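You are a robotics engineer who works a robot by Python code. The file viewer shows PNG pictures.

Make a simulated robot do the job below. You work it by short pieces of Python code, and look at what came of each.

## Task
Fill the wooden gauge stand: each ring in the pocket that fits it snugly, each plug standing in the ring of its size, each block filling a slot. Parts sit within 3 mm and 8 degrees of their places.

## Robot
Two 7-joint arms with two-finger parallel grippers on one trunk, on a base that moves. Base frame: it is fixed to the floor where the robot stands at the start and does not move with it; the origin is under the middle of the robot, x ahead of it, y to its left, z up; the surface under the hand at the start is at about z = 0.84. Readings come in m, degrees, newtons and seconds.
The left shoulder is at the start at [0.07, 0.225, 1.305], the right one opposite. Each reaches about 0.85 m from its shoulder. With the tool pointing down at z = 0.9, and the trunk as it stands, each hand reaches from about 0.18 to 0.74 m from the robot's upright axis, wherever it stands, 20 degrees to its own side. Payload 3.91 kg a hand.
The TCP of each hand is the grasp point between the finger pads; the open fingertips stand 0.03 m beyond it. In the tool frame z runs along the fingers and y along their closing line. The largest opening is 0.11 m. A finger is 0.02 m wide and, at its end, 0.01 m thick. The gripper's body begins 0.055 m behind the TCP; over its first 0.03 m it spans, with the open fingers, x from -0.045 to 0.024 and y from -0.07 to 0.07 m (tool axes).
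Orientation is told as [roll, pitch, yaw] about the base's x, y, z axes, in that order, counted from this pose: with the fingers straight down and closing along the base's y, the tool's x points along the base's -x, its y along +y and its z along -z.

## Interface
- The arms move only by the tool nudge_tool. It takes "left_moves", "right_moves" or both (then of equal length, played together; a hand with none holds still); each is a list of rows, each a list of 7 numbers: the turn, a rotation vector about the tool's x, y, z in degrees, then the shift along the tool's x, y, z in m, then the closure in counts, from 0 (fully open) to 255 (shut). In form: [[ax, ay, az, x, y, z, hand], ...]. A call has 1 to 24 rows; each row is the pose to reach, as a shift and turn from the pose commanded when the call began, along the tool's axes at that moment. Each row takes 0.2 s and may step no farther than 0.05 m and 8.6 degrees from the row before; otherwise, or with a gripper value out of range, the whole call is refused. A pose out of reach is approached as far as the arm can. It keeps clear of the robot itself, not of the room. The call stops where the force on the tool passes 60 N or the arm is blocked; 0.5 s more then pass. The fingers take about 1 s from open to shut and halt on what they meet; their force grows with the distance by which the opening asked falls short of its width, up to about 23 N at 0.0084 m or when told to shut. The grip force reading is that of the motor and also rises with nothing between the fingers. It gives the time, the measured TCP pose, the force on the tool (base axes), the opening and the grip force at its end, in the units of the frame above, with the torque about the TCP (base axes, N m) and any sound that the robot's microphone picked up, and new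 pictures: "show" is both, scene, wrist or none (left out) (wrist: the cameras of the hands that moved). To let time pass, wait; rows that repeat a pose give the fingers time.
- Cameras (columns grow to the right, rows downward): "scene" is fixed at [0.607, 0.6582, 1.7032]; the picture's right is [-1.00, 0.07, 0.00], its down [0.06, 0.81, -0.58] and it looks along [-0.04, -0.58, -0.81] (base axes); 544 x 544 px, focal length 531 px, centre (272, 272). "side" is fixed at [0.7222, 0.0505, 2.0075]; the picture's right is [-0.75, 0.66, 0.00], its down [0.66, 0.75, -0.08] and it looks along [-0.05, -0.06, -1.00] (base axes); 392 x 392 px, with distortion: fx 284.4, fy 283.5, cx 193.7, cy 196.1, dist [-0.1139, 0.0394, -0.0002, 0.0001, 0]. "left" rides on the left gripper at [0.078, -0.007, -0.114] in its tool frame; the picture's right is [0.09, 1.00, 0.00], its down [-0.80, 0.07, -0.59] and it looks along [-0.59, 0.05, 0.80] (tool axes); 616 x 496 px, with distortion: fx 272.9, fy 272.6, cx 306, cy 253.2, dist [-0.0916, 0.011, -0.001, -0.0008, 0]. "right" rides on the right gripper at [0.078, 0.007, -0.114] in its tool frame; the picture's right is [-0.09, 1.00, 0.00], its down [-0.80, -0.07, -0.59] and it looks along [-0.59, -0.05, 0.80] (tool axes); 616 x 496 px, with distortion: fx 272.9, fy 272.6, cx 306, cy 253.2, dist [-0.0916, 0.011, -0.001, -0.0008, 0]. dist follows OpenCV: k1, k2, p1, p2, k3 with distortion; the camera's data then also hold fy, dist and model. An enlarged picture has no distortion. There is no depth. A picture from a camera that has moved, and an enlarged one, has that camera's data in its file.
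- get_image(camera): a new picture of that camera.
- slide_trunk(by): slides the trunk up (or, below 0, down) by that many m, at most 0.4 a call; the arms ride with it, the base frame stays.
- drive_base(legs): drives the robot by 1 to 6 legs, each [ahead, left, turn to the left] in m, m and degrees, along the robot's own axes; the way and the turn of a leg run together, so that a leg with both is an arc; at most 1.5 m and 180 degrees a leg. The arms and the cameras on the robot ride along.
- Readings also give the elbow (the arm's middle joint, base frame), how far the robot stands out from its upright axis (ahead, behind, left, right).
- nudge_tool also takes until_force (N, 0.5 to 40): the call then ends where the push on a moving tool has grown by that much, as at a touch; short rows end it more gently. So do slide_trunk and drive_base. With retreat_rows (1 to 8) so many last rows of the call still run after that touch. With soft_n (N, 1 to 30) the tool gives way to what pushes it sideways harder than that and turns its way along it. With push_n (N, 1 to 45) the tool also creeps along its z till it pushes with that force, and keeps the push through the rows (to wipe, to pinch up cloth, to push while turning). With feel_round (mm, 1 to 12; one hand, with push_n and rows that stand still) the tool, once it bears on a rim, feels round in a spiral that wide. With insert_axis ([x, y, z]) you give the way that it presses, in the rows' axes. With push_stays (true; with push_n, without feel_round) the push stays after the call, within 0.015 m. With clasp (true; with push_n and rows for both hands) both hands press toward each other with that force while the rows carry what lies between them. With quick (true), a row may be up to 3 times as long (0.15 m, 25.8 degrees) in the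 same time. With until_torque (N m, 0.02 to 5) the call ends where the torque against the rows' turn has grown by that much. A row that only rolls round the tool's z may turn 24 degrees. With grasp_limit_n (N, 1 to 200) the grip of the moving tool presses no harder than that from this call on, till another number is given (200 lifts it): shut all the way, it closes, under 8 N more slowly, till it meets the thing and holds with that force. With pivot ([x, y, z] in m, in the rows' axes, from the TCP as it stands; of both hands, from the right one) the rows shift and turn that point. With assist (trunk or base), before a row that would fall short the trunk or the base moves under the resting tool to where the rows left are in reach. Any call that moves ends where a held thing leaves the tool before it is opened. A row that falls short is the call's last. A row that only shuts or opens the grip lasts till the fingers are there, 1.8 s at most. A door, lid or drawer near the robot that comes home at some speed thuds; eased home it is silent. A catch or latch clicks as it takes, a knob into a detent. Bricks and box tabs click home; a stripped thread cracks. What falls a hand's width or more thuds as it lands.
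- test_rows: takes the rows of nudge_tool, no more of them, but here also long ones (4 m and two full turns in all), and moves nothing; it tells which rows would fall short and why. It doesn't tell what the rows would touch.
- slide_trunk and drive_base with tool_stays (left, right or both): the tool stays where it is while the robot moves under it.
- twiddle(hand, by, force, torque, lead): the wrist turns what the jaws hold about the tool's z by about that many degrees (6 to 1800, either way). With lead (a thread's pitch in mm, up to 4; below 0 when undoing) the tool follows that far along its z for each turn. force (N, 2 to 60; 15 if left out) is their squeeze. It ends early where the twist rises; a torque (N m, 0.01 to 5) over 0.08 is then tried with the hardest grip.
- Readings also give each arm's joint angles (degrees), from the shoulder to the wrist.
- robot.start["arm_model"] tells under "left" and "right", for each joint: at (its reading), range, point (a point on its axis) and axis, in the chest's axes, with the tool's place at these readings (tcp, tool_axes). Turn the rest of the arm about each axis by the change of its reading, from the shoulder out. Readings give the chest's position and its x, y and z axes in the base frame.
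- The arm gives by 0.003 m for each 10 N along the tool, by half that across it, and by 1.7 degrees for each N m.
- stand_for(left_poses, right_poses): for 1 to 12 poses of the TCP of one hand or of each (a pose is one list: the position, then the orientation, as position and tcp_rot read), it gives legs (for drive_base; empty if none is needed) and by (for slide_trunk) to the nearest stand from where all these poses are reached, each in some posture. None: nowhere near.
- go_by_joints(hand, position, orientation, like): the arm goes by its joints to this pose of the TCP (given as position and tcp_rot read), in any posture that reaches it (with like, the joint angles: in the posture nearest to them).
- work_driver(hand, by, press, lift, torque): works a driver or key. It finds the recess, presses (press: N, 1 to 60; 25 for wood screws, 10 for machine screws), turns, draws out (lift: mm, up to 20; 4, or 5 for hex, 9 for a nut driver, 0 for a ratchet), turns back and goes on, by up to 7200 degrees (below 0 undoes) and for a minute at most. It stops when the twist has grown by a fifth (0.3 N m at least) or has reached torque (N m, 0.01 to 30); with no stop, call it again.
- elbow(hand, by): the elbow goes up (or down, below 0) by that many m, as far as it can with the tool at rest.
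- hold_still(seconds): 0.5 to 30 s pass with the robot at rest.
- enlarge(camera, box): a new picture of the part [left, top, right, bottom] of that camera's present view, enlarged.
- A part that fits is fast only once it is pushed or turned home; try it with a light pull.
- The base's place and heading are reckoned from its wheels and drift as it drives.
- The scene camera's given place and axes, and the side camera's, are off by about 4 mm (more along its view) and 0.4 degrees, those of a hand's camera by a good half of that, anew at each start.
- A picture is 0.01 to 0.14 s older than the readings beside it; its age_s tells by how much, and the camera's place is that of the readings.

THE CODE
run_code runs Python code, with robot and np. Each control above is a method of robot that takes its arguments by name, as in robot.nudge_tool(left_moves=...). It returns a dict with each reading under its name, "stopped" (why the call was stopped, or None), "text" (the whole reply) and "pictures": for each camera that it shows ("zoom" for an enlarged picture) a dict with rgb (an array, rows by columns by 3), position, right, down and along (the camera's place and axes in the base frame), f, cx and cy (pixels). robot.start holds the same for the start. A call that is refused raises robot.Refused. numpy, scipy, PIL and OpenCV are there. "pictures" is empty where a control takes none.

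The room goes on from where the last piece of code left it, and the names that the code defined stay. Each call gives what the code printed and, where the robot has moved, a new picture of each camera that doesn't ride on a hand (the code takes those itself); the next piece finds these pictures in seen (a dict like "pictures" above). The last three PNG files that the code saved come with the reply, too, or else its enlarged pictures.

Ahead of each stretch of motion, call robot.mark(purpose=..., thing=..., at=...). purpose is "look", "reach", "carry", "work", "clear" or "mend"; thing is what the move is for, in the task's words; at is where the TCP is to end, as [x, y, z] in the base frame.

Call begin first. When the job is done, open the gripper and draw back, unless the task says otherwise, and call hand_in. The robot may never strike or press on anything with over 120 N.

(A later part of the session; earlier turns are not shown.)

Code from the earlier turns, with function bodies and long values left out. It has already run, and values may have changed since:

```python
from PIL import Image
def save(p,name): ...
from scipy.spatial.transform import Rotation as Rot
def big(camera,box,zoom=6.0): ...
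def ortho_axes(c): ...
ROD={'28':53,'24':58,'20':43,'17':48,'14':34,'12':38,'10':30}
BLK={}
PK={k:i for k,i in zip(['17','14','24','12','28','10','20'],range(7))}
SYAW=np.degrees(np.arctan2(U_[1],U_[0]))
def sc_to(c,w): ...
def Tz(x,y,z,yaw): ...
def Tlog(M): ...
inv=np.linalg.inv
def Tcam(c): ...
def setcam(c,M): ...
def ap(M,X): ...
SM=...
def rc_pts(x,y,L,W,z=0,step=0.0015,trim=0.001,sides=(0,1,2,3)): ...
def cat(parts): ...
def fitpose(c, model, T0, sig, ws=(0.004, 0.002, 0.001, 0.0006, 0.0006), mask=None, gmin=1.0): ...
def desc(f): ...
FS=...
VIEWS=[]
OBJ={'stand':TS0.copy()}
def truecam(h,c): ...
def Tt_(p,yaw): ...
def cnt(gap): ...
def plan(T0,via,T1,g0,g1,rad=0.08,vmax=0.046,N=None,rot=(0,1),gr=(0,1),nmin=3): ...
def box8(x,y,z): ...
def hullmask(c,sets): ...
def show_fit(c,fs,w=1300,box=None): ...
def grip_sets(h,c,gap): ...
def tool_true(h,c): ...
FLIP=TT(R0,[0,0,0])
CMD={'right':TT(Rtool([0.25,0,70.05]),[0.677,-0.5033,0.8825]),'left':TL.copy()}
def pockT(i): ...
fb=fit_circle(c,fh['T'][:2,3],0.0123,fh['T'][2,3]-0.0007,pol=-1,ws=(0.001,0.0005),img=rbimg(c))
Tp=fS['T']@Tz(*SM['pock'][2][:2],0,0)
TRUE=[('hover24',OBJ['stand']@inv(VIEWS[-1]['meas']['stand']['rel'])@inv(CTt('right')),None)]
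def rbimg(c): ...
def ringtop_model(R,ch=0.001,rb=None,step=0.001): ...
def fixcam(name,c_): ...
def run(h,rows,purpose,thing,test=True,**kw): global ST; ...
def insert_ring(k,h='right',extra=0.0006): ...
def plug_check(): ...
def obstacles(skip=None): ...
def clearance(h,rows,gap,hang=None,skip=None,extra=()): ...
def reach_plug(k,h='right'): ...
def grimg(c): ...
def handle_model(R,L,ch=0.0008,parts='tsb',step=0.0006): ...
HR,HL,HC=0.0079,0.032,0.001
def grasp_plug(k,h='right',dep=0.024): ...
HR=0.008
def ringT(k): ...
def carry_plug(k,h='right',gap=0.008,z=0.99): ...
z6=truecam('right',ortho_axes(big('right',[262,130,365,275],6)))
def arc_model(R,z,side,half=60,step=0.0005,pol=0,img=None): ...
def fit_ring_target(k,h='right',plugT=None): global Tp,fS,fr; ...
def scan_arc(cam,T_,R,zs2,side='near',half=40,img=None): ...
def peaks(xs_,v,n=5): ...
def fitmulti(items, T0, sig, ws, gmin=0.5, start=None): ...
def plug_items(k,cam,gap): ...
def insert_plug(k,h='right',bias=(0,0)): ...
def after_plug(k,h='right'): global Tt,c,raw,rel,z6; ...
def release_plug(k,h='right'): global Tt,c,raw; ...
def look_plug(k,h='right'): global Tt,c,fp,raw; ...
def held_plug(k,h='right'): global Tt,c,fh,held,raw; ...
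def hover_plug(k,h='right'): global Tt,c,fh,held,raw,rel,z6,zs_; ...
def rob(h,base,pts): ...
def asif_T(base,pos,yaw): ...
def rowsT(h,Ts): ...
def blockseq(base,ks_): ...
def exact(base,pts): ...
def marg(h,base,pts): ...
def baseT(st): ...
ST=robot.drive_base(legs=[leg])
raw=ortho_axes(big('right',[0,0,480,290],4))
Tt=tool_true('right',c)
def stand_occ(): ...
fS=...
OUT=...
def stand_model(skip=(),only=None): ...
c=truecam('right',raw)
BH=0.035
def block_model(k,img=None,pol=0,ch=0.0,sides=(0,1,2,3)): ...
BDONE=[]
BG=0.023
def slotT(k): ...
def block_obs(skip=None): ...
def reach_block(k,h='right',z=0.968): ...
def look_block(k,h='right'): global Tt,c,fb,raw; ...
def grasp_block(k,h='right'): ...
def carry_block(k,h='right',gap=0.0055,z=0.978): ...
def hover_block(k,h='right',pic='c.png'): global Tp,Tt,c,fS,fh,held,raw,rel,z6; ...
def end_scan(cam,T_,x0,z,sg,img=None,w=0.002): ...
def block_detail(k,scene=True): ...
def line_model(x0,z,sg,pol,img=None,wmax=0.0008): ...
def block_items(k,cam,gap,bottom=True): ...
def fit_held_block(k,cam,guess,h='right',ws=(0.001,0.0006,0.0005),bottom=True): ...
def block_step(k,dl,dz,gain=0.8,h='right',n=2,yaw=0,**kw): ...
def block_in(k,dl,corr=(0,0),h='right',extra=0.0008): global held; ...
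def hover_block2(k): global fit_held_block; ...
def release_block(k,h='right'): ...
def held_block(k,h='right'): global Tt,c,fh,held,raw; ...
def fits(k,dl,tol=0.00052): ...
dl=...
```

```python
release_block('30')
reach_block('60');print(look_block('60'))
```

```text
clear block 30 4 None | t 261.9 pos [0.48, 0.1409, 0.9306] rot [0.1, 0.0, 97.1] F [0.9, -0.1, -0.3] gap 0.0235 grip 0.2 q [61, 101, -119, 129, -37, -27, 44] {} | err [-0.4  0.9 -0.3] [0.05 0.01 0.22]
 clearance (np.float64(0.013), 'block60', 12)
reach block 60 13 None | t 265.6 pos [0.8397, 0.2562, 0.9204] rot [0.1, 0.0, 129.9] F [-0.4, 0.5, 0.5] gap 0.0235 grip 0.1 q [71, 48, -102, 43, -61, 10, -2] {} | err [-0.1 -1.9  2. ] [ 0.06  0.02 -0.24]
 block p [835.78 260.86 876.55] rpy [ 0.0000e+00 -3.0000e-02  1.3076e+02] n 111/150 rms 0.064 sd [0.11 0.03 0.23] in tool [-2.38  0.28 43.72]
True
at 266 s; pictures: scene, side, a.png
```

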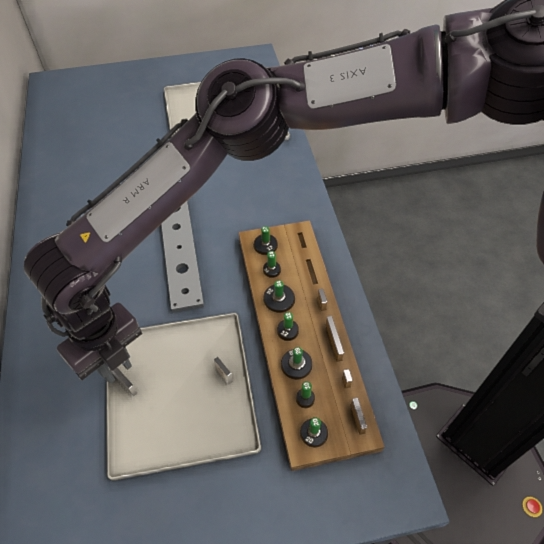

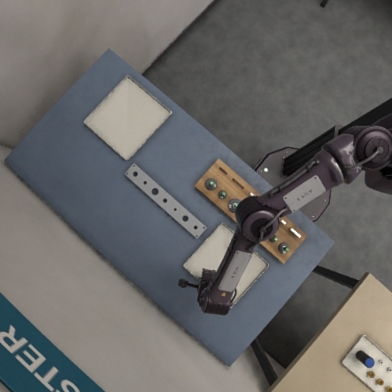

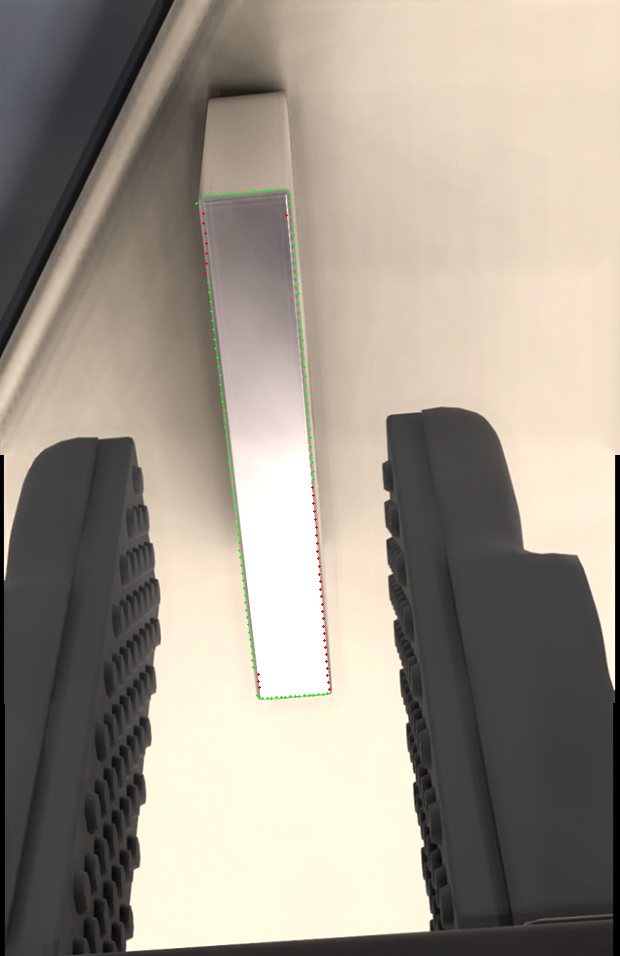

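```python
grasp_block('60');held_block('60')
assert abs(ST['right_finger_gap']-0.0085)<0.001
OFFP=np.array([0.0002,0.0001,0.0002])
carry_block('60',z=0.979);dl=hover_block('60')
```

```text
reach block 60 5 None | t 267.4 pos [0.8378, 0.2595, 0.8866] rot [0.1, 0.1, 130.4] F [-0.1, -0.5, 0.5] gap 0.0087 grip 22.7 q [67, 43, -104, 34, -58, 13, -4] {} | err [ 0.4 -0.2 -0.5] [0.1  0.07 0.01]
 held [-0.14 -0.    9.97] [(17, 17, -0.04), (15, 15, -0.03)] [0.14 0.03 0.22]
 clearance (np.float64(0.02), 'plug24', 10)
carry block 60 17 None | t 271.1 pos [0.4885, 0.0648, 0.9129] rot [0.2, 0.1, 96.8] F [0.2, -0.1, -2.3] gap 0.0087 grip 22.6 q [65, 110, -128, 121, -29, -19, 28] {} | err [-0.8  0.   0. ] [ 0.11  0.09 -0.05]
 held [-0.01 -0.    9.73] [(17, 17, 0.01), (15, 15, 0.01), (17, 17, -0.01)] [0.07 0.03 0.14]
 stand p [521.02 182.08 861.77] rpy [ 1.00e-02 -3.00e-02  9.75e+01] n 143/170 rms 0.089 sd [0.05 0.14 0.25]
 bottom in slot frame [-0.97 -0.32  5.91] rpy [ 0.04  0.18 -0.04] | tool true [490.1  63.1 912.6][4.000e-02 1.300e-01 9.743e+01] cmd [489.8  63.8 912.7][ 0.    0.   97.47]
at 271 s; pictures: scene, side, b.png, c.png
```

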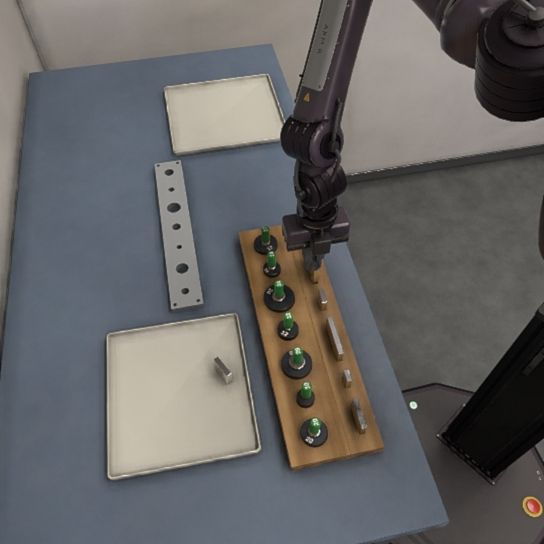

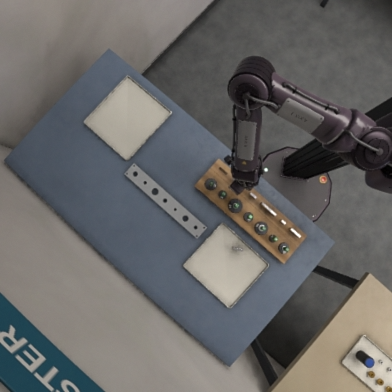

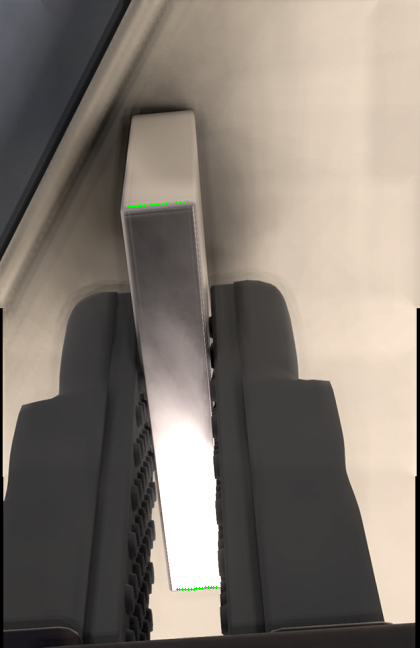

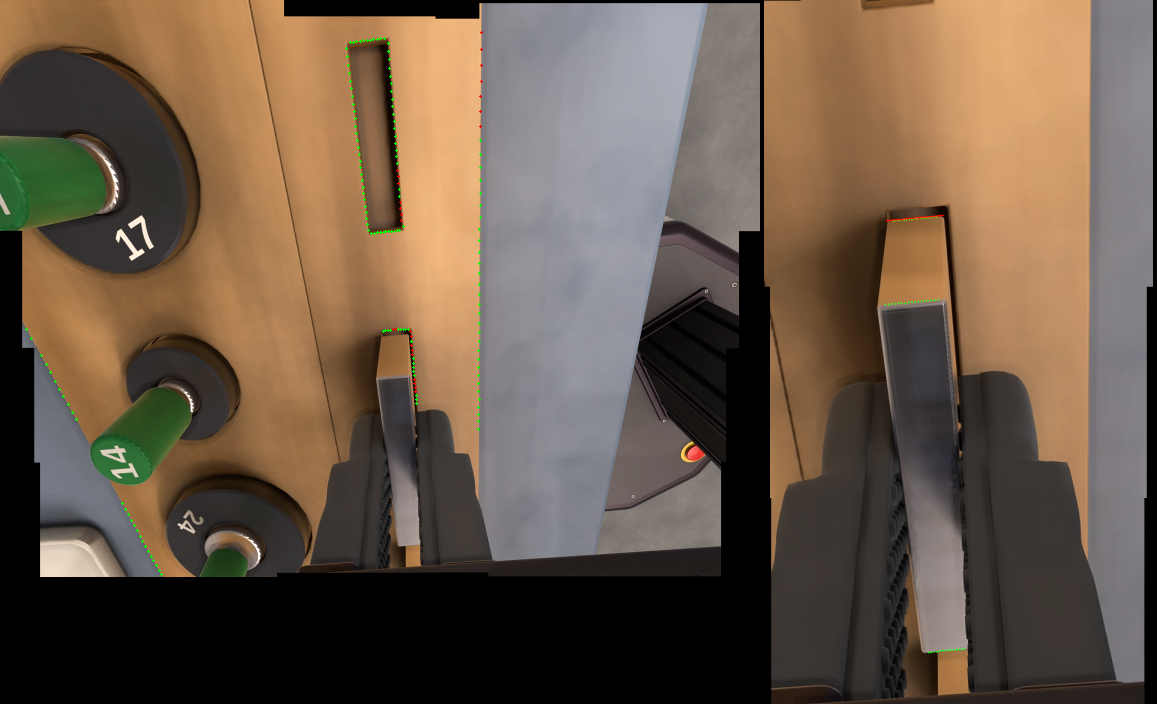

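```python
block_step('60',np.array([-0.0005,-0.0001]),dl[2]-0.0022,gain=1);dl=hover_block('60')
if fits('60',dl): dl=block_in('60',dl)
```

```text
carry block 60 2 None | t 272.7 pos [0.4894, 0.0655, 0.9088] rot [0.2, 0.1, 96.8] F [0.2, -0.3, -1.0] gap 0.0087 grip 23.1 q [60, 108, -125, 121, -27, -18, 29] {} | err [-0.1  0.5 -0.6] [ 0.18  0.07 -0.01]
 held [-0.02 -0.    9.74] [(17, 17, 0.01), (15, 15, 0.01), (17, 17, -0.01)] [0.07 0.03 0.14]
 stand p [520.87 182.46 862.16] rpy [ 1.100e-01 -4.000e-02  9.759e+01] n 114/152 rms 0.072 sd [0.06 0.15 0.27]
 bottom in slot frame [-0.03 -0.26  0.88] rpy [ 0.08  0.15 -0.05] | tool true [489.9  64.  907.6][8.000e-02 1.000e-01 9.742e+01] cmd [489.6  64.4 908.9][1.000e-02 0.000e+00 9.747e+01]
carry block 60 4 stopped in row 4 (right hand): the force on the tool changed by as much as was asked; the commanded pose now lies on the row's line, as far along as the tool got | t 274.3 pos [0.4893, 0.0666, 0.8996] rot [0.2, 0.2, 96.8] F [0.1, -0.6, -2.5] gap 0.0087 grip 23.1 q [60, 106, -127, 119, -25, -19, 30] {} | err [0.3 0.7 0.6] [ 0.15  0.12 -0.02]
 held [-0.05  0.    9.69] [(17, 17, -0.01), (15, 15, -0.0)] [0.16 0.03 0.26]
 stand p [522.12 181.32 863.57] rpy [2.100e-01 5.000e-02 9.752e+01] n 100/143 rms 0.041 sd [0.07 0.13 0.29]
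 bottom in slot frame [ 0.65 -0.3  -8.54] rpy [-0.07  0.02 -0.01] | tool true [489.8  64.5 898.2][-7.000e-02  2.000e-02  9.747e+01] cmd [489.6  64.5 899.9][1.000e-02 1.000e-02 9.746e+01]
at 274 s; pictures: scene, side, c.png
```

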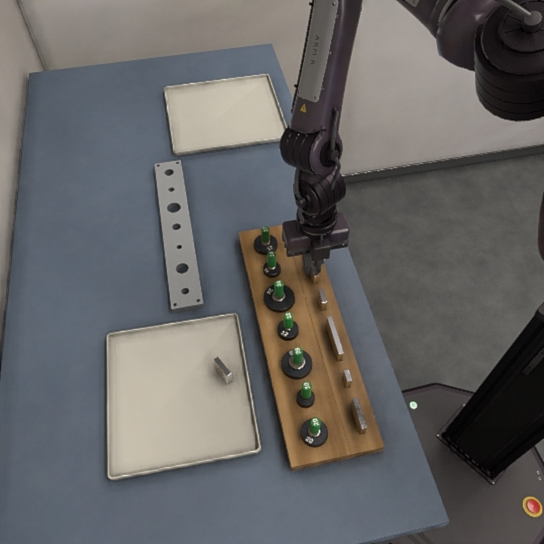

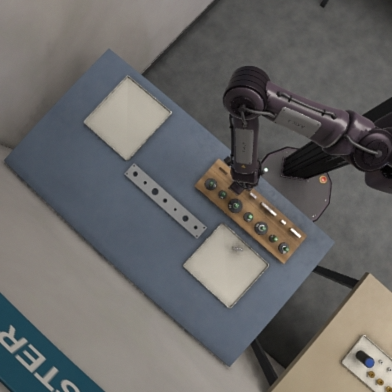

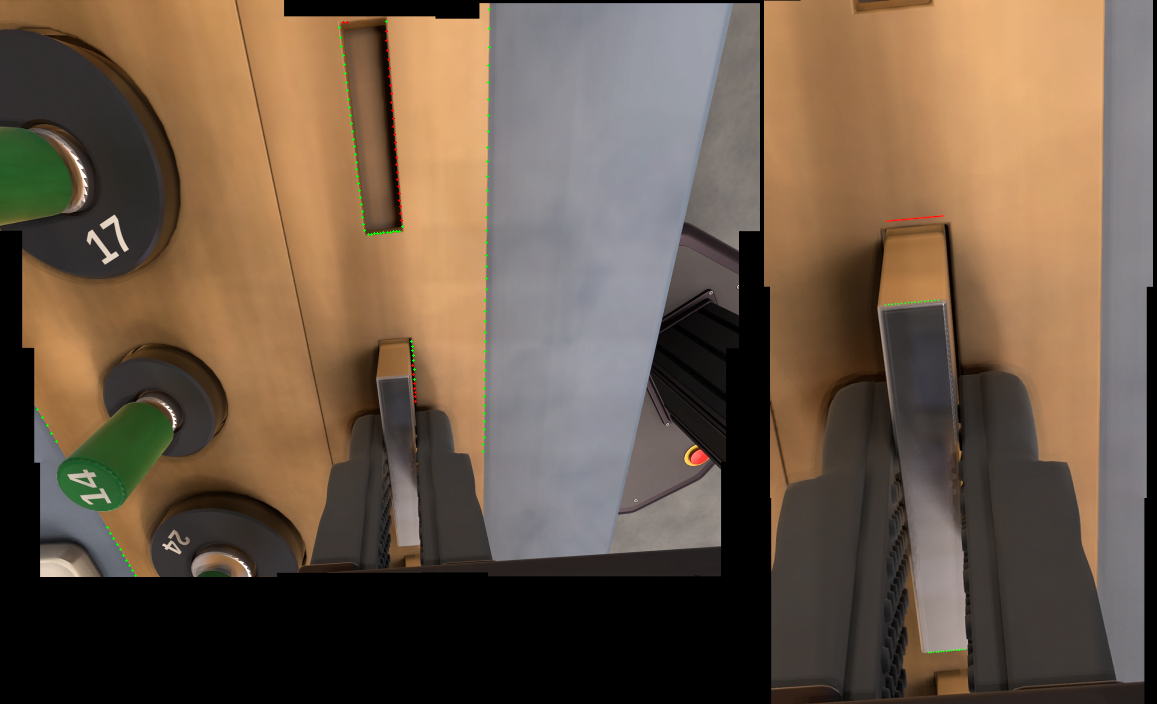

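```python
release_block('60')
reach_block('40');print(look_block('40'))
```

```text
clear block 60 4 None | t 276.1 pos [0.4902, 0.0652, 0.9277] rot [0.3, 0.2, 96.8] F [0.2, 1.4, -0.2] gap 0.0224 grip 0.0 q [59, 112, -121, 124, -31, -18, 29] {} | err [ 1.2 -0.2 -2.1] [ 0.23  0.17 -0.06]
 clearance (np.float64(0.0114), 'block60', 0)
reach block 40 11 None | t 278.8 pos [0.6675, 0.2586, 0.9208] rot [-0.1, -0.3, 123.5] F [0.4, 1.1, -0.5] gap 0.0224 grip 0.1 q [65, 71, -99, 95, -57, -10, 26] {} | err [-0.9 -0.3  2.6] [-0.04 -0.28  0.11]
 block p [665.68 257.99 874.26] rpy [  0.    0.  123.5] n 81/110 rms 0.084 sd [0.23 0.03 0.5 ] in tool [ 1.32 -0.45 46.83]
True
at 279 s; pictures: scene, side, a.png
```

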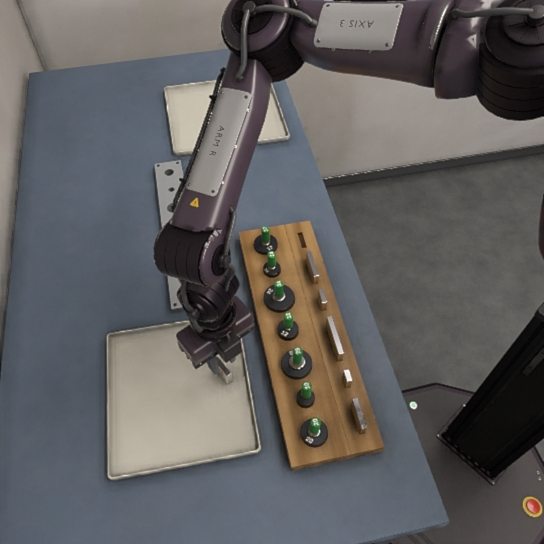

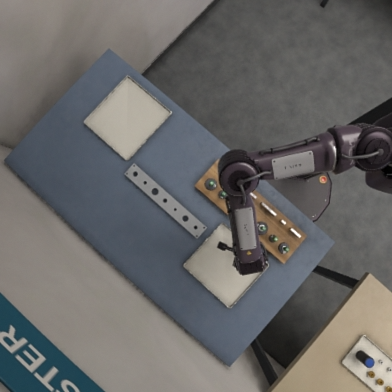

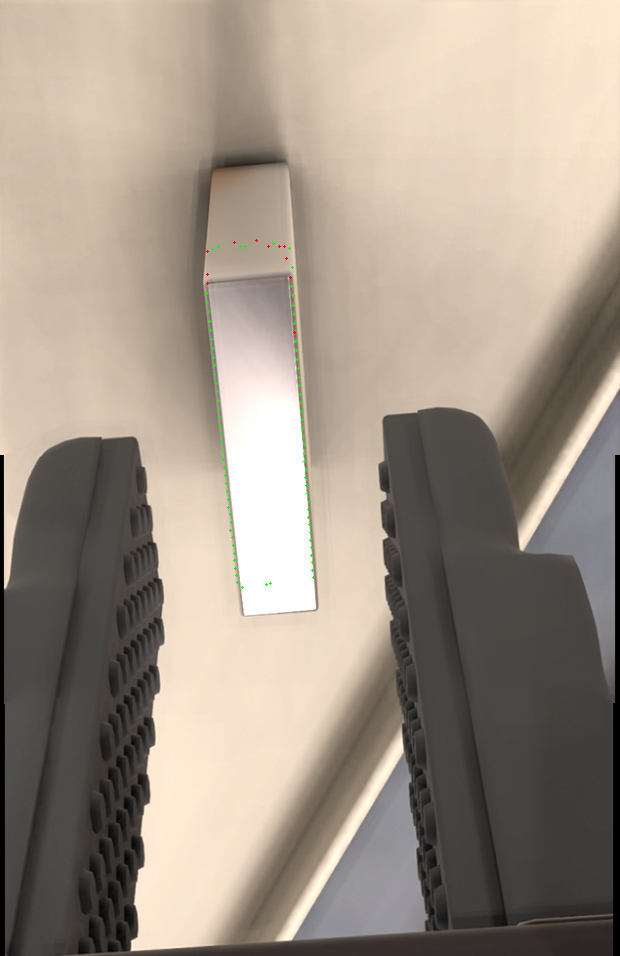

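```python
mk=hullmask(c,grip_sets('right',c,ST['right_finger_gap']));T0=fb['T']@Tz(0.0028,0,0.002,0)
fb=fitmulti([(c,block_model('40',rbimg,1,sides=(0,1,2)),mk,1),(c,block_model('40',None,0,ch=0.0002,sides=(3,)),mk,1)],T0,[.004,.004,.001,.1,.1,3],(0.0015,0.001,0.0006,0.0005),gmin=0.3)
print(desc(fb),fb['parts'],((inv(Tt)@fb['T'])[:3,3]*1000).round(2));Image.fromarray(np.clip(show_fit(c,[fb],450)*1.2,0,255).astype(np.uint8)).save('a.png')
```

```text
p [664.39 259.47 877.42] rpy [-0.0000e+00 -2.0000e-02  1.2356e+02] n 70/109 rms 0.056 sd [0.18 0.04 0.34] [(56, 95, 0.04), (14, 14, -0.03)] [-0.65 -0.22 43.68]
at 279 s; pictures: a.png
```

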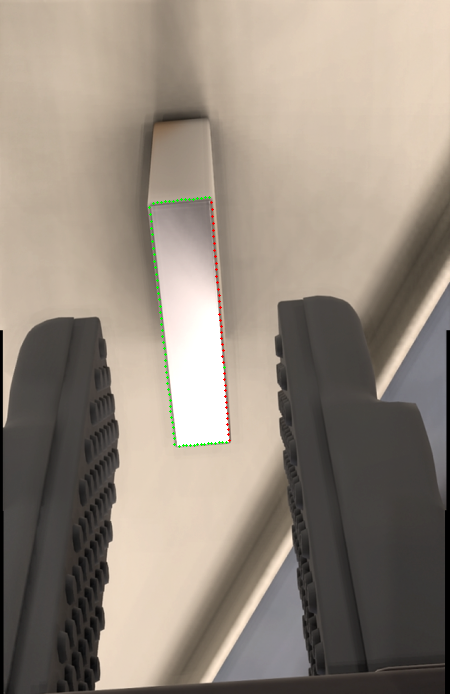

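```python
grasp_block('40');held_block('40')
assert abs(ST['right_finger_gap']-0.0085)<0.001
OFFP=np.array([0.0,0.0003,0.0005])
_sm=stand_model
def stand_model(skip=(),only=None):
    base=_sm(skip)['f']
    def f(co):
        X,N,T_=rc_pts(*OUT,step=0.003,sides=(2,));return cat([base(co),(X,-N,T_)]) if co[0]<-0.25 else base(co)
    return dict(f=f,pol=1,check='wood')
carry_block('40',z=0.979);dl=hover_block('40')
```

```text
reach block 40 5 None | t 280.9 pos [0.6672, 0.2598, 0.887] rot [0.1, -0.3, 122.9] F [-0.1, 0.2, -0.6] gap 0.0085 grip 22.7 q [61, 67, -100, 90, -52, -10, 25] {} | err [ 0.6  1.2 -1.7] [ 0.07 -0.23  0.1 ]
 held [-1.48  0.   12.72] [(0, 15, None), (15, 15, -0.01)] [0.62 0.03 0.78]
 clearance (np.float64(0.0173), 'plug14', 8)
carry block 40 15 None | t 284.4 pos [0.4984, -0.0163, 0.9161] rot [0.0, -0.2, 96.8] F [0.0, 0.8, -0.9] gap 0.0085 grip 22.6 q [66, 119, -129, 113, -28, -9, 16] {} | err [-0.4 -0.3  0.4] [-0.05 -0.13 -0.08]
 held [-1.12 -0.   12.25] [(3, 15, -0.13), (15, 15, -0.01), (10, 17, -0.0)] [0.16 0.03 0.23]
 stand p [521.35 182.42 862.58] rpy [-5.000e-02 -4.000e-02  9.741e+01] n 138/155 rms 0.046 sd [0.04 0.13 0.44]
 bottom in slot frame [-1.36 -0.49  6.47] rpy [-0.03 -0.03 -0.01] | tool true [500.8 -18.  915.7][-3.000e-02  0.000e+00  9.746e+01] cmd [500.2 -16.8 915.8][-0.   -0.   97.47]
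at 284 s; pictures: scene, side, b.png, c.png
```

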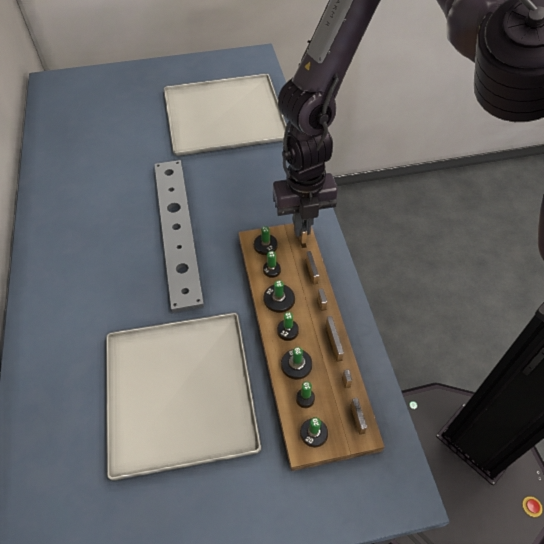

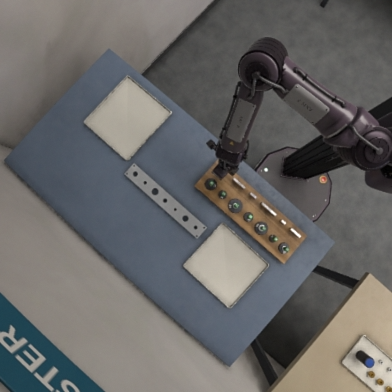

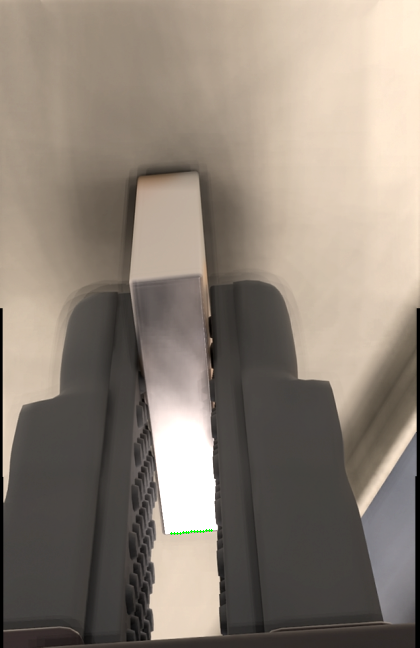

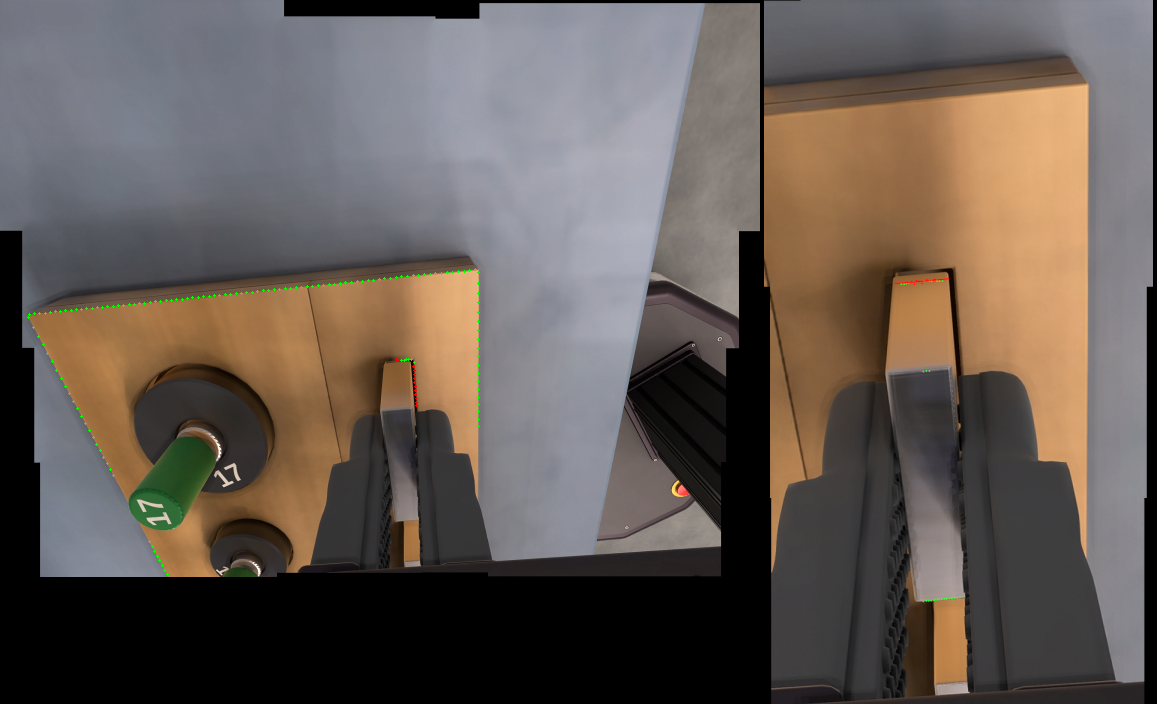

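```python
def block_items(k,cam,gap,bottom=True):
    mk=hullmask(cam,grip_sets('right',cam,gap+0.001));L=int(k)/1000
    it=[(cam,line_model(-L/2+0.0002,-0.0001,-1,1,None,0.0006),mk,0.4),(cam,line_model(L/2-0.00015,-0.00015,1,0,None,0.002),mk,1)]
    if bottom: it.append((cam,line_model(-L/2,-BH+0.0004,-1,-1,None,0.002),mk,1))
    return it
print('before');block_detail('40',scene=False)
fh=fit_held_block('40',z6,[0.0008,0,0.0096],ws=(0.002,0.001,0.0006,0.0005));held=(inv(Tt)@fh['T'])[:3,3];rel=inv(Tp)@fh['T'];dl=ap(rel,[0,0,-BH]);print(held*1000,fh['parts'],dl*1000,np.degrees(Tlog(inv(Tt@FLIP)@fh['T'])[3:]))
block_detail('40')
print('slot near end in hand view',end_scan(z6,Tp,-SM['slot']['40'][2]/2,0,-1))
```

```text
before
 near top [(np.float64(-0.12), -1.0), (np.float64(0.2), 4.9), (np.float64(0.56), 1.8)]  near bottom [(np.float64(0.2), -0.4), (np.float64(1.2), -4.9), (np.float64(1.72), 1.0)]  far top [(np.float64(-0.64), 0.4), (np.float64(-0.24), -4.0), (np.float64(1.52), 0.4)]
[ 1.31254696e+00 -2.11647366e-08  9.14228090e+00] [(0, 14, 0.51), (15, 15, -0.0), (17, 17, -0.0)] [-3.82235837 -0.48442126  9.57300157] [-0.00024749  0.02851731  0.00031485]
 near top [(np.float64(-1.08), -1.0), (np.float64(-0.76), 5.0), (np.float64(-0.4), 1.8)]  near bottom [(np.float64(-0.12), -4.8), (np.float64(0.36), 0.9), (np.float64(1.08), 1.0)]  far top [(np.float64(-0.64), 0.4), (np.float64(-0.24), -4.2), (np.float64(1.44), 0.4)]
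 scene far bottom [(np.float64(-1.88), -0.1), (np.float64(0.0), -2.5), (np.float64(1.24), 0.1)] slot end [(np.float64(-1.48), -0.1), (np.float64(-0.2), 2.4), (np.float64(1.76), -0.0)]
slot near end in hand view [(np.float64(-0.48), -5.2), (np.float64(0.12), 2.0), (np.float64(0.76), 0.8)]
at 284 s; pictures: a.png
```

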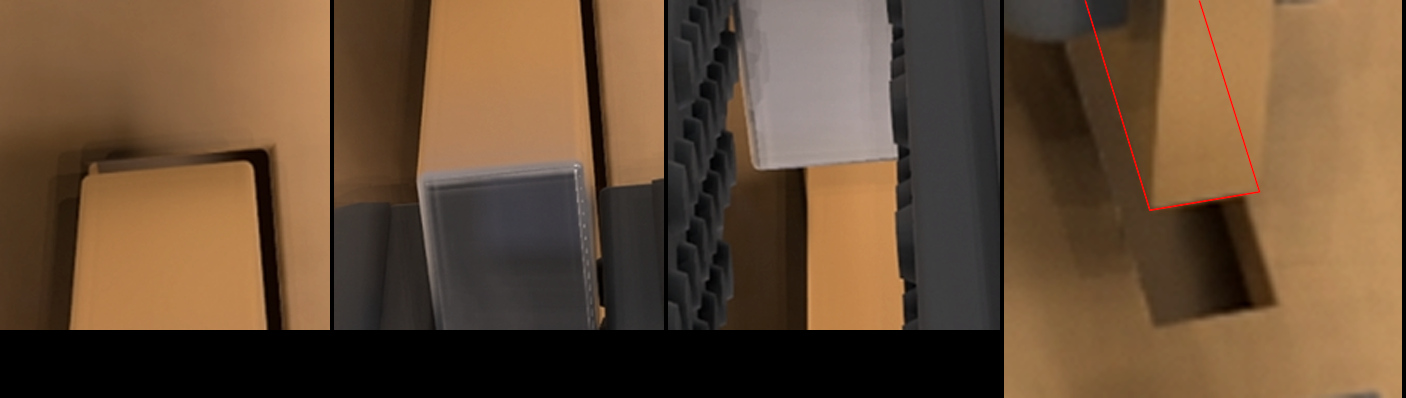

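```python
def block_items(k,cam,gap,bottom=True):
    mk=hullmask(cam,grip_sets('right',cam,gap+0.001));L=int(k)/1000
    it=[(cam,line_model(-L/2+0.00072,0,-1,1,None,0.0003),mk,0.5),(cam,line_model(L/2-0.00015,-0.00015,1,0,None,0.0006),mk,1)]
    if bottom: it.append((cam,line_model(-L/2,-BH+0.0004,-1,-1,None,0.0006),mk,1))
    return it
block_step('40',np.array([-0.0031,-0.00015]),dl[2]-0.003,gain=1,n=3);dl=hover_block('40')
if fits('40',dl) and all(p[0]>8 for p in fh['parts'][1:]): dl=block_in('40',dl)
```

```text
carry block 40 3 None | t 285.2 pos [0.4984, -0.0146, 0.9085] rot [0.0, -0.1, 96.9] F [-0.1, -0.3, -0.7] gap 0.0085 grip 23.1 q [66, 117, -131, 112, -27, -9, 17] {} | err [ 0.5 -1.1 -0.5] [-0.06 -0.05  0.03]
 held [1.41 0.   8.92] [(14, 14, -0.0), (15, 15, -0.01), (17, 17, -0.0)] [0.11 0.03 0.18]
 stand p [524.27 181.83 862.67] rpy [6.000e-02 7.000e-02 9.678e+01] n 67/139 rms 0.095 sd [0.06 0.17 0.67]
 bottom in slot frame [-0.92 -0.9   2.  ] rpy [-0.16 -0.05  0.74] | tool true [500.7 -15.  907.9][-1.600e-01 -6.000e-02  9.821e+01] cmd [499.7 -13.8 909.1][-0.000e+00 -1.000e-02  9.747e+01]
at 285 s; pictures: scene, side, c.png
```

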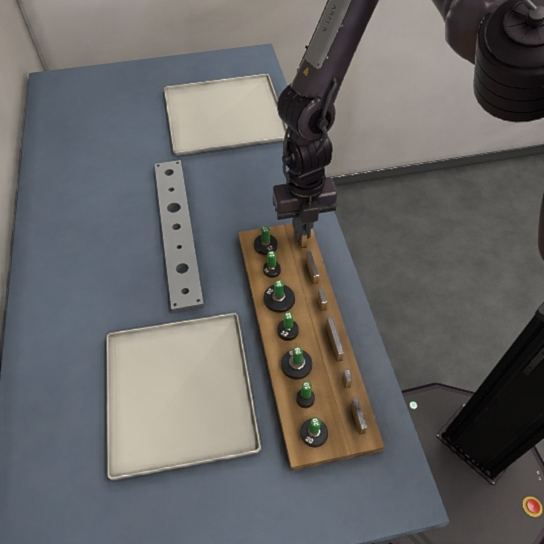

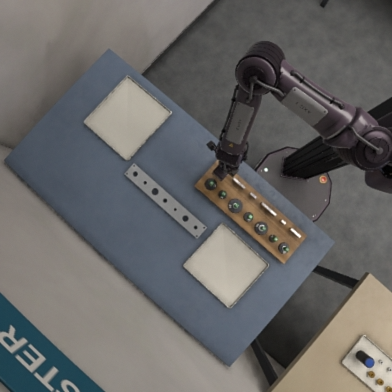

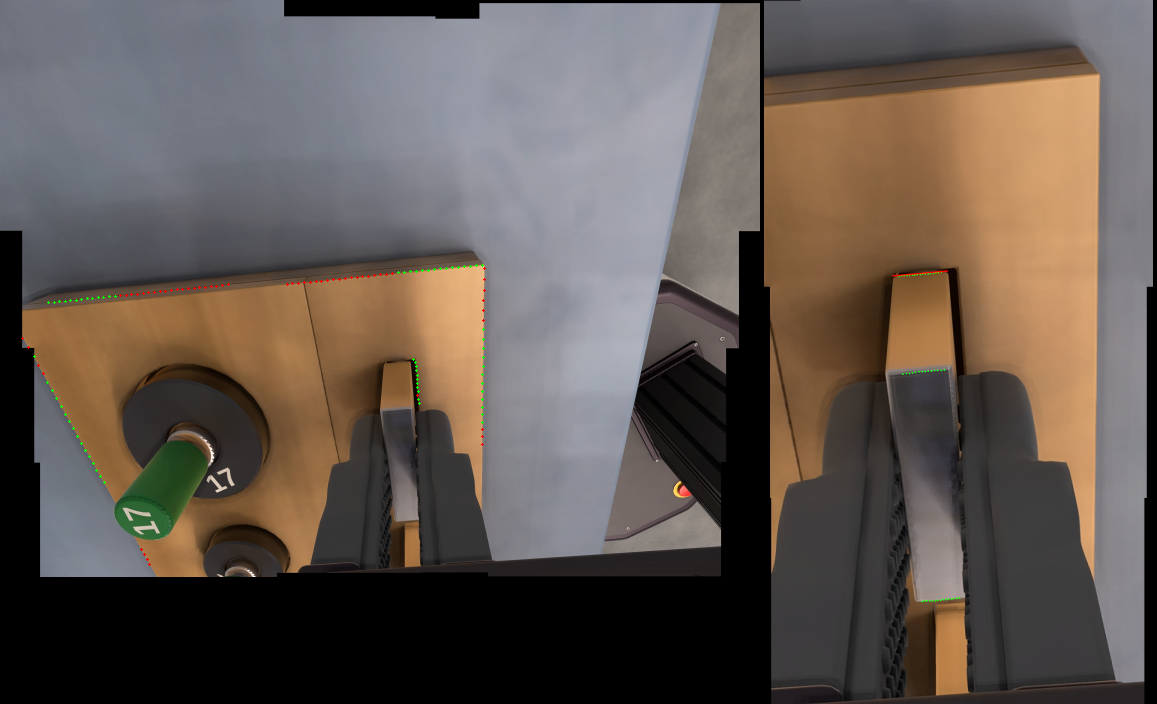

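```python
VIEWS.pop();TRUE.pop()
def refit40():
    global fS,Tp,rel
    L=0.04;occ=grip_sets('right',c,ST['right_finger_gap'])+stand_occ()+[ap(fh['T'],box8([-L/2-.0004,L/2+.001],[-.005,.005],[0.001,-BH]))]+[ap(slotT(j),box8([-int(j)/2000-.004,int(j)/2000+.004],[-.009,.009],[0,0.03])) for j in BDONE];best=None
    for du in(-0.001,0,0.001,0.002):
        for dv in(-0.001,0,0.001):
            f_=fitpose(c,stand_model(list(range(7))+BDONE),OBJ['stand']@Tz(du,dv,0,0),[.004]*3+[.15,.15,.15],ws=(0.0012,0.001,0.0006,0.0006),mask=hullmask(c,occ),gmin=0.6)
            if best is None or f_['n']>best['n']: best=f_
    fS=best;Tp=fS['T']@Tz(*SM['slot']['40'][:2],0,0);rel=inv(Tp)@fh['T'];dl=ap(rel,[0,0,-BH]);print(desc(fS));print(dl*1000,Rot.from_matrix(rel[:3,:3]).as_euler('xyz',degrees=True).round(2));return dl
dl=refit40();block_detail('40');print('slot near end',end_scan(z6,Tp,-SM['slot']['40'][2]/2,0,-1))
```

```text
p [521.53 182.33 862.96] rpy [-3.000e-02  1.000e-02  9.752e+01] n 135/138 rms 0.038 sd [0.04 0.12 0.39]
[-1.16270063 -1.0831229   1.99109506] [-0.07  0.02  0.  ]
 near top [(np.float64(-1.08), -1.0), (np.float64(-0.72), 5.1), (np.float64(-0.36), 1.7)]  near bottom [(np.float64(-0.16), -4.8), (np.float64(0.72), 1.7), (np.float64(1.6), 0.7)]  far top [(np.float64(-0.28), -5.7), (np.float64(0.6), 2.6), (np.float64(1.32), -1.2)]
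 scene far bottom [(np.float64(-1.8), -0.2), (np.float64(-0.04), -1.2), (np.float64(1.84), -0.1)] slot end [(np.float64(-1.48), -0.1), (np.float64(-0.2), 2.0), (np.float64(1.88), 0.0)]
slot near end [(np.float64(-0.4), -4.7), (np.float64(0.48), 1.6), (np.float64(1.4), 0.7)]
at 285 s; pictures: a.png
```

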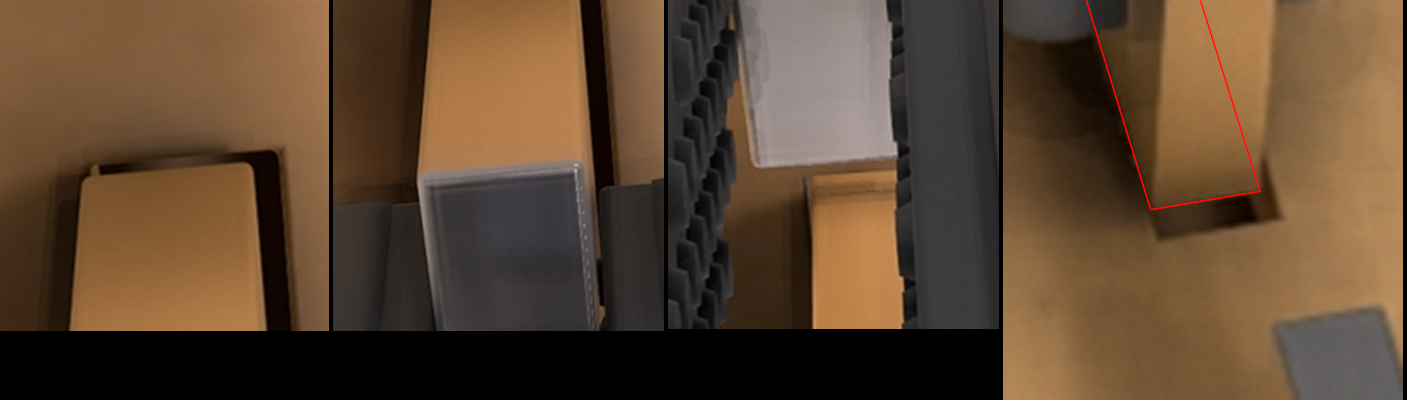

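```python
block_step('40',np.array([-0.00085,-0.0006]),0.0004,gain=1,n=1)
def hover40(bottom=True):
    global raw,c,Tt,z6,fh,held
    raw=ortho_axes(big('right',[110,0,480,290],4.5));c=truecam('right',raw);Tt=tool_true('right',c);z6=truecam('right',ortho_axes(big('right',[262,100,365,290],6)))
    fh=fit_held_block('40',z6,held,bottom=bottom);held=(inv(Tt)@fh['T'])[:3,3];print(held*1000,fh['parts']);dl=refit40()
    Image.fromarray(np.clip(show_fit(c,[fS,fh],900)*1.3,0,255).astype(np.uint8)).save('c.png');return dl
dl=hover40()
if fits('40',dl) and fS['n']>0.8*fS['ntot']:
    dz=dl[2]+0.0085;Rc=CMD['right'][:3,:3]
    run('right',[[0,0,0,*[float(v) for v in Rc.T@[0,0,-dz*(i+1)/4]],255.] for i in range(4)],'carry','block 40',until_force=9);dl=hover40(False)
```

```text
carry block 40 1 None | t 285.7 pos [0.4978, -0.0131, 0.9084] rot [0.0, -0.1, 96.7] F [-0.3, 0.5, -1.1] gap 0.0085 grip 23.4 q [66, 117, -131, 112, -27, -9, 17] {} | err [-0.5 -0.2 -0.5] [-0.02 -0.07 -0.07]
[ 1.37389290e+00 -3.71924713e-12  9.02881340e+00] [(14, 14, 0.01), (15, 15, 0.02), (17, 17, -0.0)]
p [520.04 182.65 862.5 ] rpy [-5.000e-02 -0.000e+00  9.753e+01] n 140/144 rms 0.056 sd [0.04 0.12 0.39]
[0.28989633 0.08588474 1.44102777] [ 0.03 -0.01  0.  ]
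carry block 40 4 None | t 287.2 pos [0.4974, -0.0121, 0.8987] rot [0.0, -0.1, 96.7] F [-0.2, -0.6, -0.5] gap 0.0085 grip 23.3 q [65, 114, -132, 111, -24, -9, 18] {} | err [-0.   0.4 -0.4] [ 0.   -0.05 -0.15]
[ 1.33589888e+00 -6.10622664e-13  9.05276677e+00] [(14, 14, -0.0), (15, 15, -0.0)]
p [521.85 182.79 861.59] rpy [ 0.   -0.   97.41] n 106/109 rms 0.040 sd [0.04 0.13 0.52]
[ 0.29895964  0.25508544 -7.77405464] [ 0.02 -0.   -0.04]
at 287 s; pictures: scene, side, c.png
```

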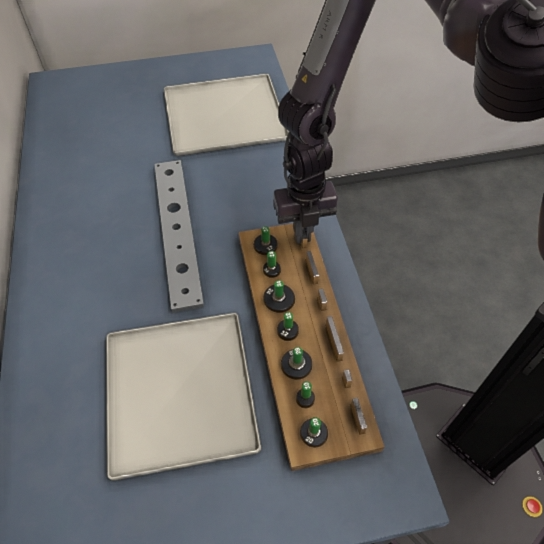

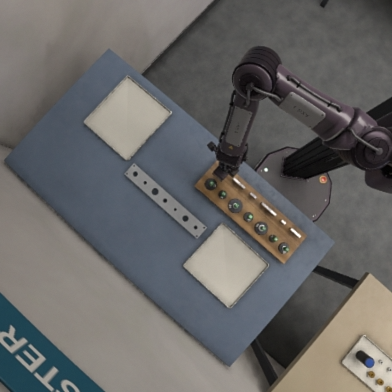

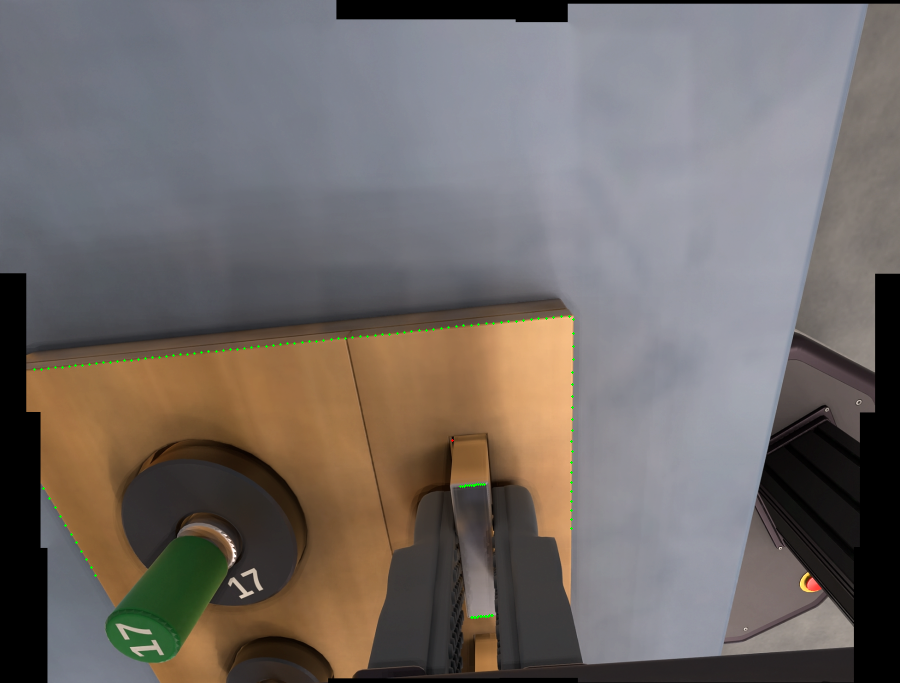

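```python
p0=CMD['right'][:3,3];T1=Tt_([0.47,-0.10,1.04],SYAW)
rows=[[0,0,0,0,0,0,cnt(BG)]]+plan(CMD['right'],[[p0[0],p0[1],1.0]],T1,cnt(BG),0,rad=[(0.06,0.06)],vmax=0.035,gr=(0.5,1))
print(np.round(np.array(rows)[:,3:]*[1000,1000,1000,1]))
run('right',rows,'clear','block 40');BDONE.append('40')
zs_=fixcam('scene',big('scene',[228,205,395,475],6));zd=fixcam('side',big('side',[188,150,312,270],6))
Image.fromarray(sc_to(zs_,800)['rgb']).save('a.png');save(zd,'b.png')
Ts=fitpose(zs_,stand_model(list(range(7))+BDONE),OBJ['stand'],[.003,.003,.0001,.01,.01,.3],ws=(0.002,0.001,0.0006));Td=fitpose(zd,stand_model(list(range(7))+BDONE),OBJ['stand'],[.003,.003,.0001,.01,.01,.3],ws=(0.002,0.001,0.0007))
print('stand',desc(Ts),'\n     ',desc(Td),'\n start',FS['scene']['T'][:3,3]*1000,FS['side']['T'][:3,3]*1000)
zs2_=setcam(zs_,OBJ['stand']@inv(Ts['T'])@Tcam(zs_));zd2=setcam(zd,OBJ['stand']@inv(Td['T'])@Tcam(zd))
for k in ROD:
    T0=pockT(PK[k]);f1=fitmulti([(cc_,ringtop_model(ROD[k]/2000),None,1) for cc_ in(zs2_,zd2)],T0@Tz(0,0,0.010,0),[.003,.003,.003,2,2,.01],(0.002,0.001,0.0007))
    f2=fitmulti([(zs2_,handle_model(HR,HL,HC,'ts'),None,1),(zd2,handle_model(HR,HL,HC,'t'),None,1)],T0@Tz(0,0,0.052,0),[.003,.003,.003,2,2,.01],(0.003,0.0015,0.0008))
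    a_,b_=inv(T0)@f1['T'],inv(T0)@f2['T'];print('ring',k,(a_[:3,3]*1000).round(1),'tilt',np.degrees(np.linalg.norm(a_[:2,2])).round(1),f1['n'],'| plug',(b_[:3,3]*1000).round(1),'tilt',np.degrees(np.linalg.norm(b_[:2,2])).round(1),f2['n'])
for k in BLK:
    f1=fitmulti([(cc_,block_model(k,rbimg,1),None,1) for cc_ in(zs2_,zd2)],slotT(k)@Tz(0,0,0.027,0),[.003,.003,.003,.5,2,3],(0.002,0.001,0.0007));a_=inv(slotT(k))@f1['T']
    print('block',k,(a_[:3,3]*1000).round(1),Rot.from_matrix(a_[:3,:3]).as_euler('xyz',degrees=True).round(1),f1['n'],f1['ntot'])
```

```text
[[   0.    0.    0.  202.]
 [  -0.   -0.   -9.  202.]
 [  -0.   -0.  -30.  202.]
 [   2.    1.  -63.  202.]
 [  14.    7.  -95.  202.]
 [  37.   18. -118.  161.]
 [  61.   30. -131.  101.]
 [  77.   37. -139.   41.]
 [  82.   40. -141.    0.]]
clear block 40 9 None | t 290.1 pos [0.4666, -0.0998, 1.0417] rot [-0.2, 0.0, 96.9] F [0.2, -0.4, 0.1] gap 0.1098 grip 0.2 q [42, 142, -110, 120, -28, 9, 8] {} | err [-1.  -1.1  1.4] [-0.17 -0.01  0.07]
stand p [521.44 181.47 862.  ] rpy [-0.   -0.   97.51] n 232/243 rms 0.069 sd [0.12 0.05 0.1 ] 
      p [521.7  181.17 861.94] rpy [-0.    0.   97.45] n 326/326 rms 0.151 sd [0.08 0.08 0.1 ] 
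 start [521.64715267 181.62293275 862.48273618] [521.75151016 181.32492891 862.29295303]
ring 28 [ 0.2  0.1 10.5] tilt 0.4 320 | plug [ 0.1  0.5 52.8] tilt 0.7 145
ring 24 [ 0.3 -1.2 10.5] tilt 0.4 346 | plug [ 0.4 -1.5 52.8] tilt 0.5 143
ring 20 [-0.3 -0.6 10.3] tilt 0.7 247 | plug [-0.2 -0.9 52.4] tilt 0.4 142
ring 17 [ 1.  -0.4 10.3] tilt 0.2 272 | plug [ 1.7 -0.2 52.8] tilt 0.7 142
ring 14 [ 0.5 -0.9 10.4] tilt 0.3 199 | plug [ 0.7 -0.8 52.8] tilt 0.6 146
ring 12 [-0.8  0.1 10.5] tilt 0.6 219 | plug [-1.1  0.4 52.6] tilt 0.5 147
ring 10 [-1.1  0.  10.3] tilt 0.7 161 | plug [-1.2  0.2 52.5] tilt 0.3 141
block 30 [ 0.  -0.2 27.3] [-0.1 -0.1  0.3] 180 180
block 75 [-0.5 -0.  27.2] [-0.1  0.1  0.2] 360 360
block 60 [ 0.5 -0.3 27.1] [-0.2  0.1  0.1] 300 300
block 50 [ 0.4 -0.5 27.2] [-0.1  0.3 -0.1] 260 260
block 40 [ 0.5  0.2 27.1] [-0.1  0.1  0.1] 220 220
block 20 [ 0.  -0.1 27.4] [-0.   0.   0.3] 140 140
at 290 s; pictures: scene, side, a.png, b.png
```

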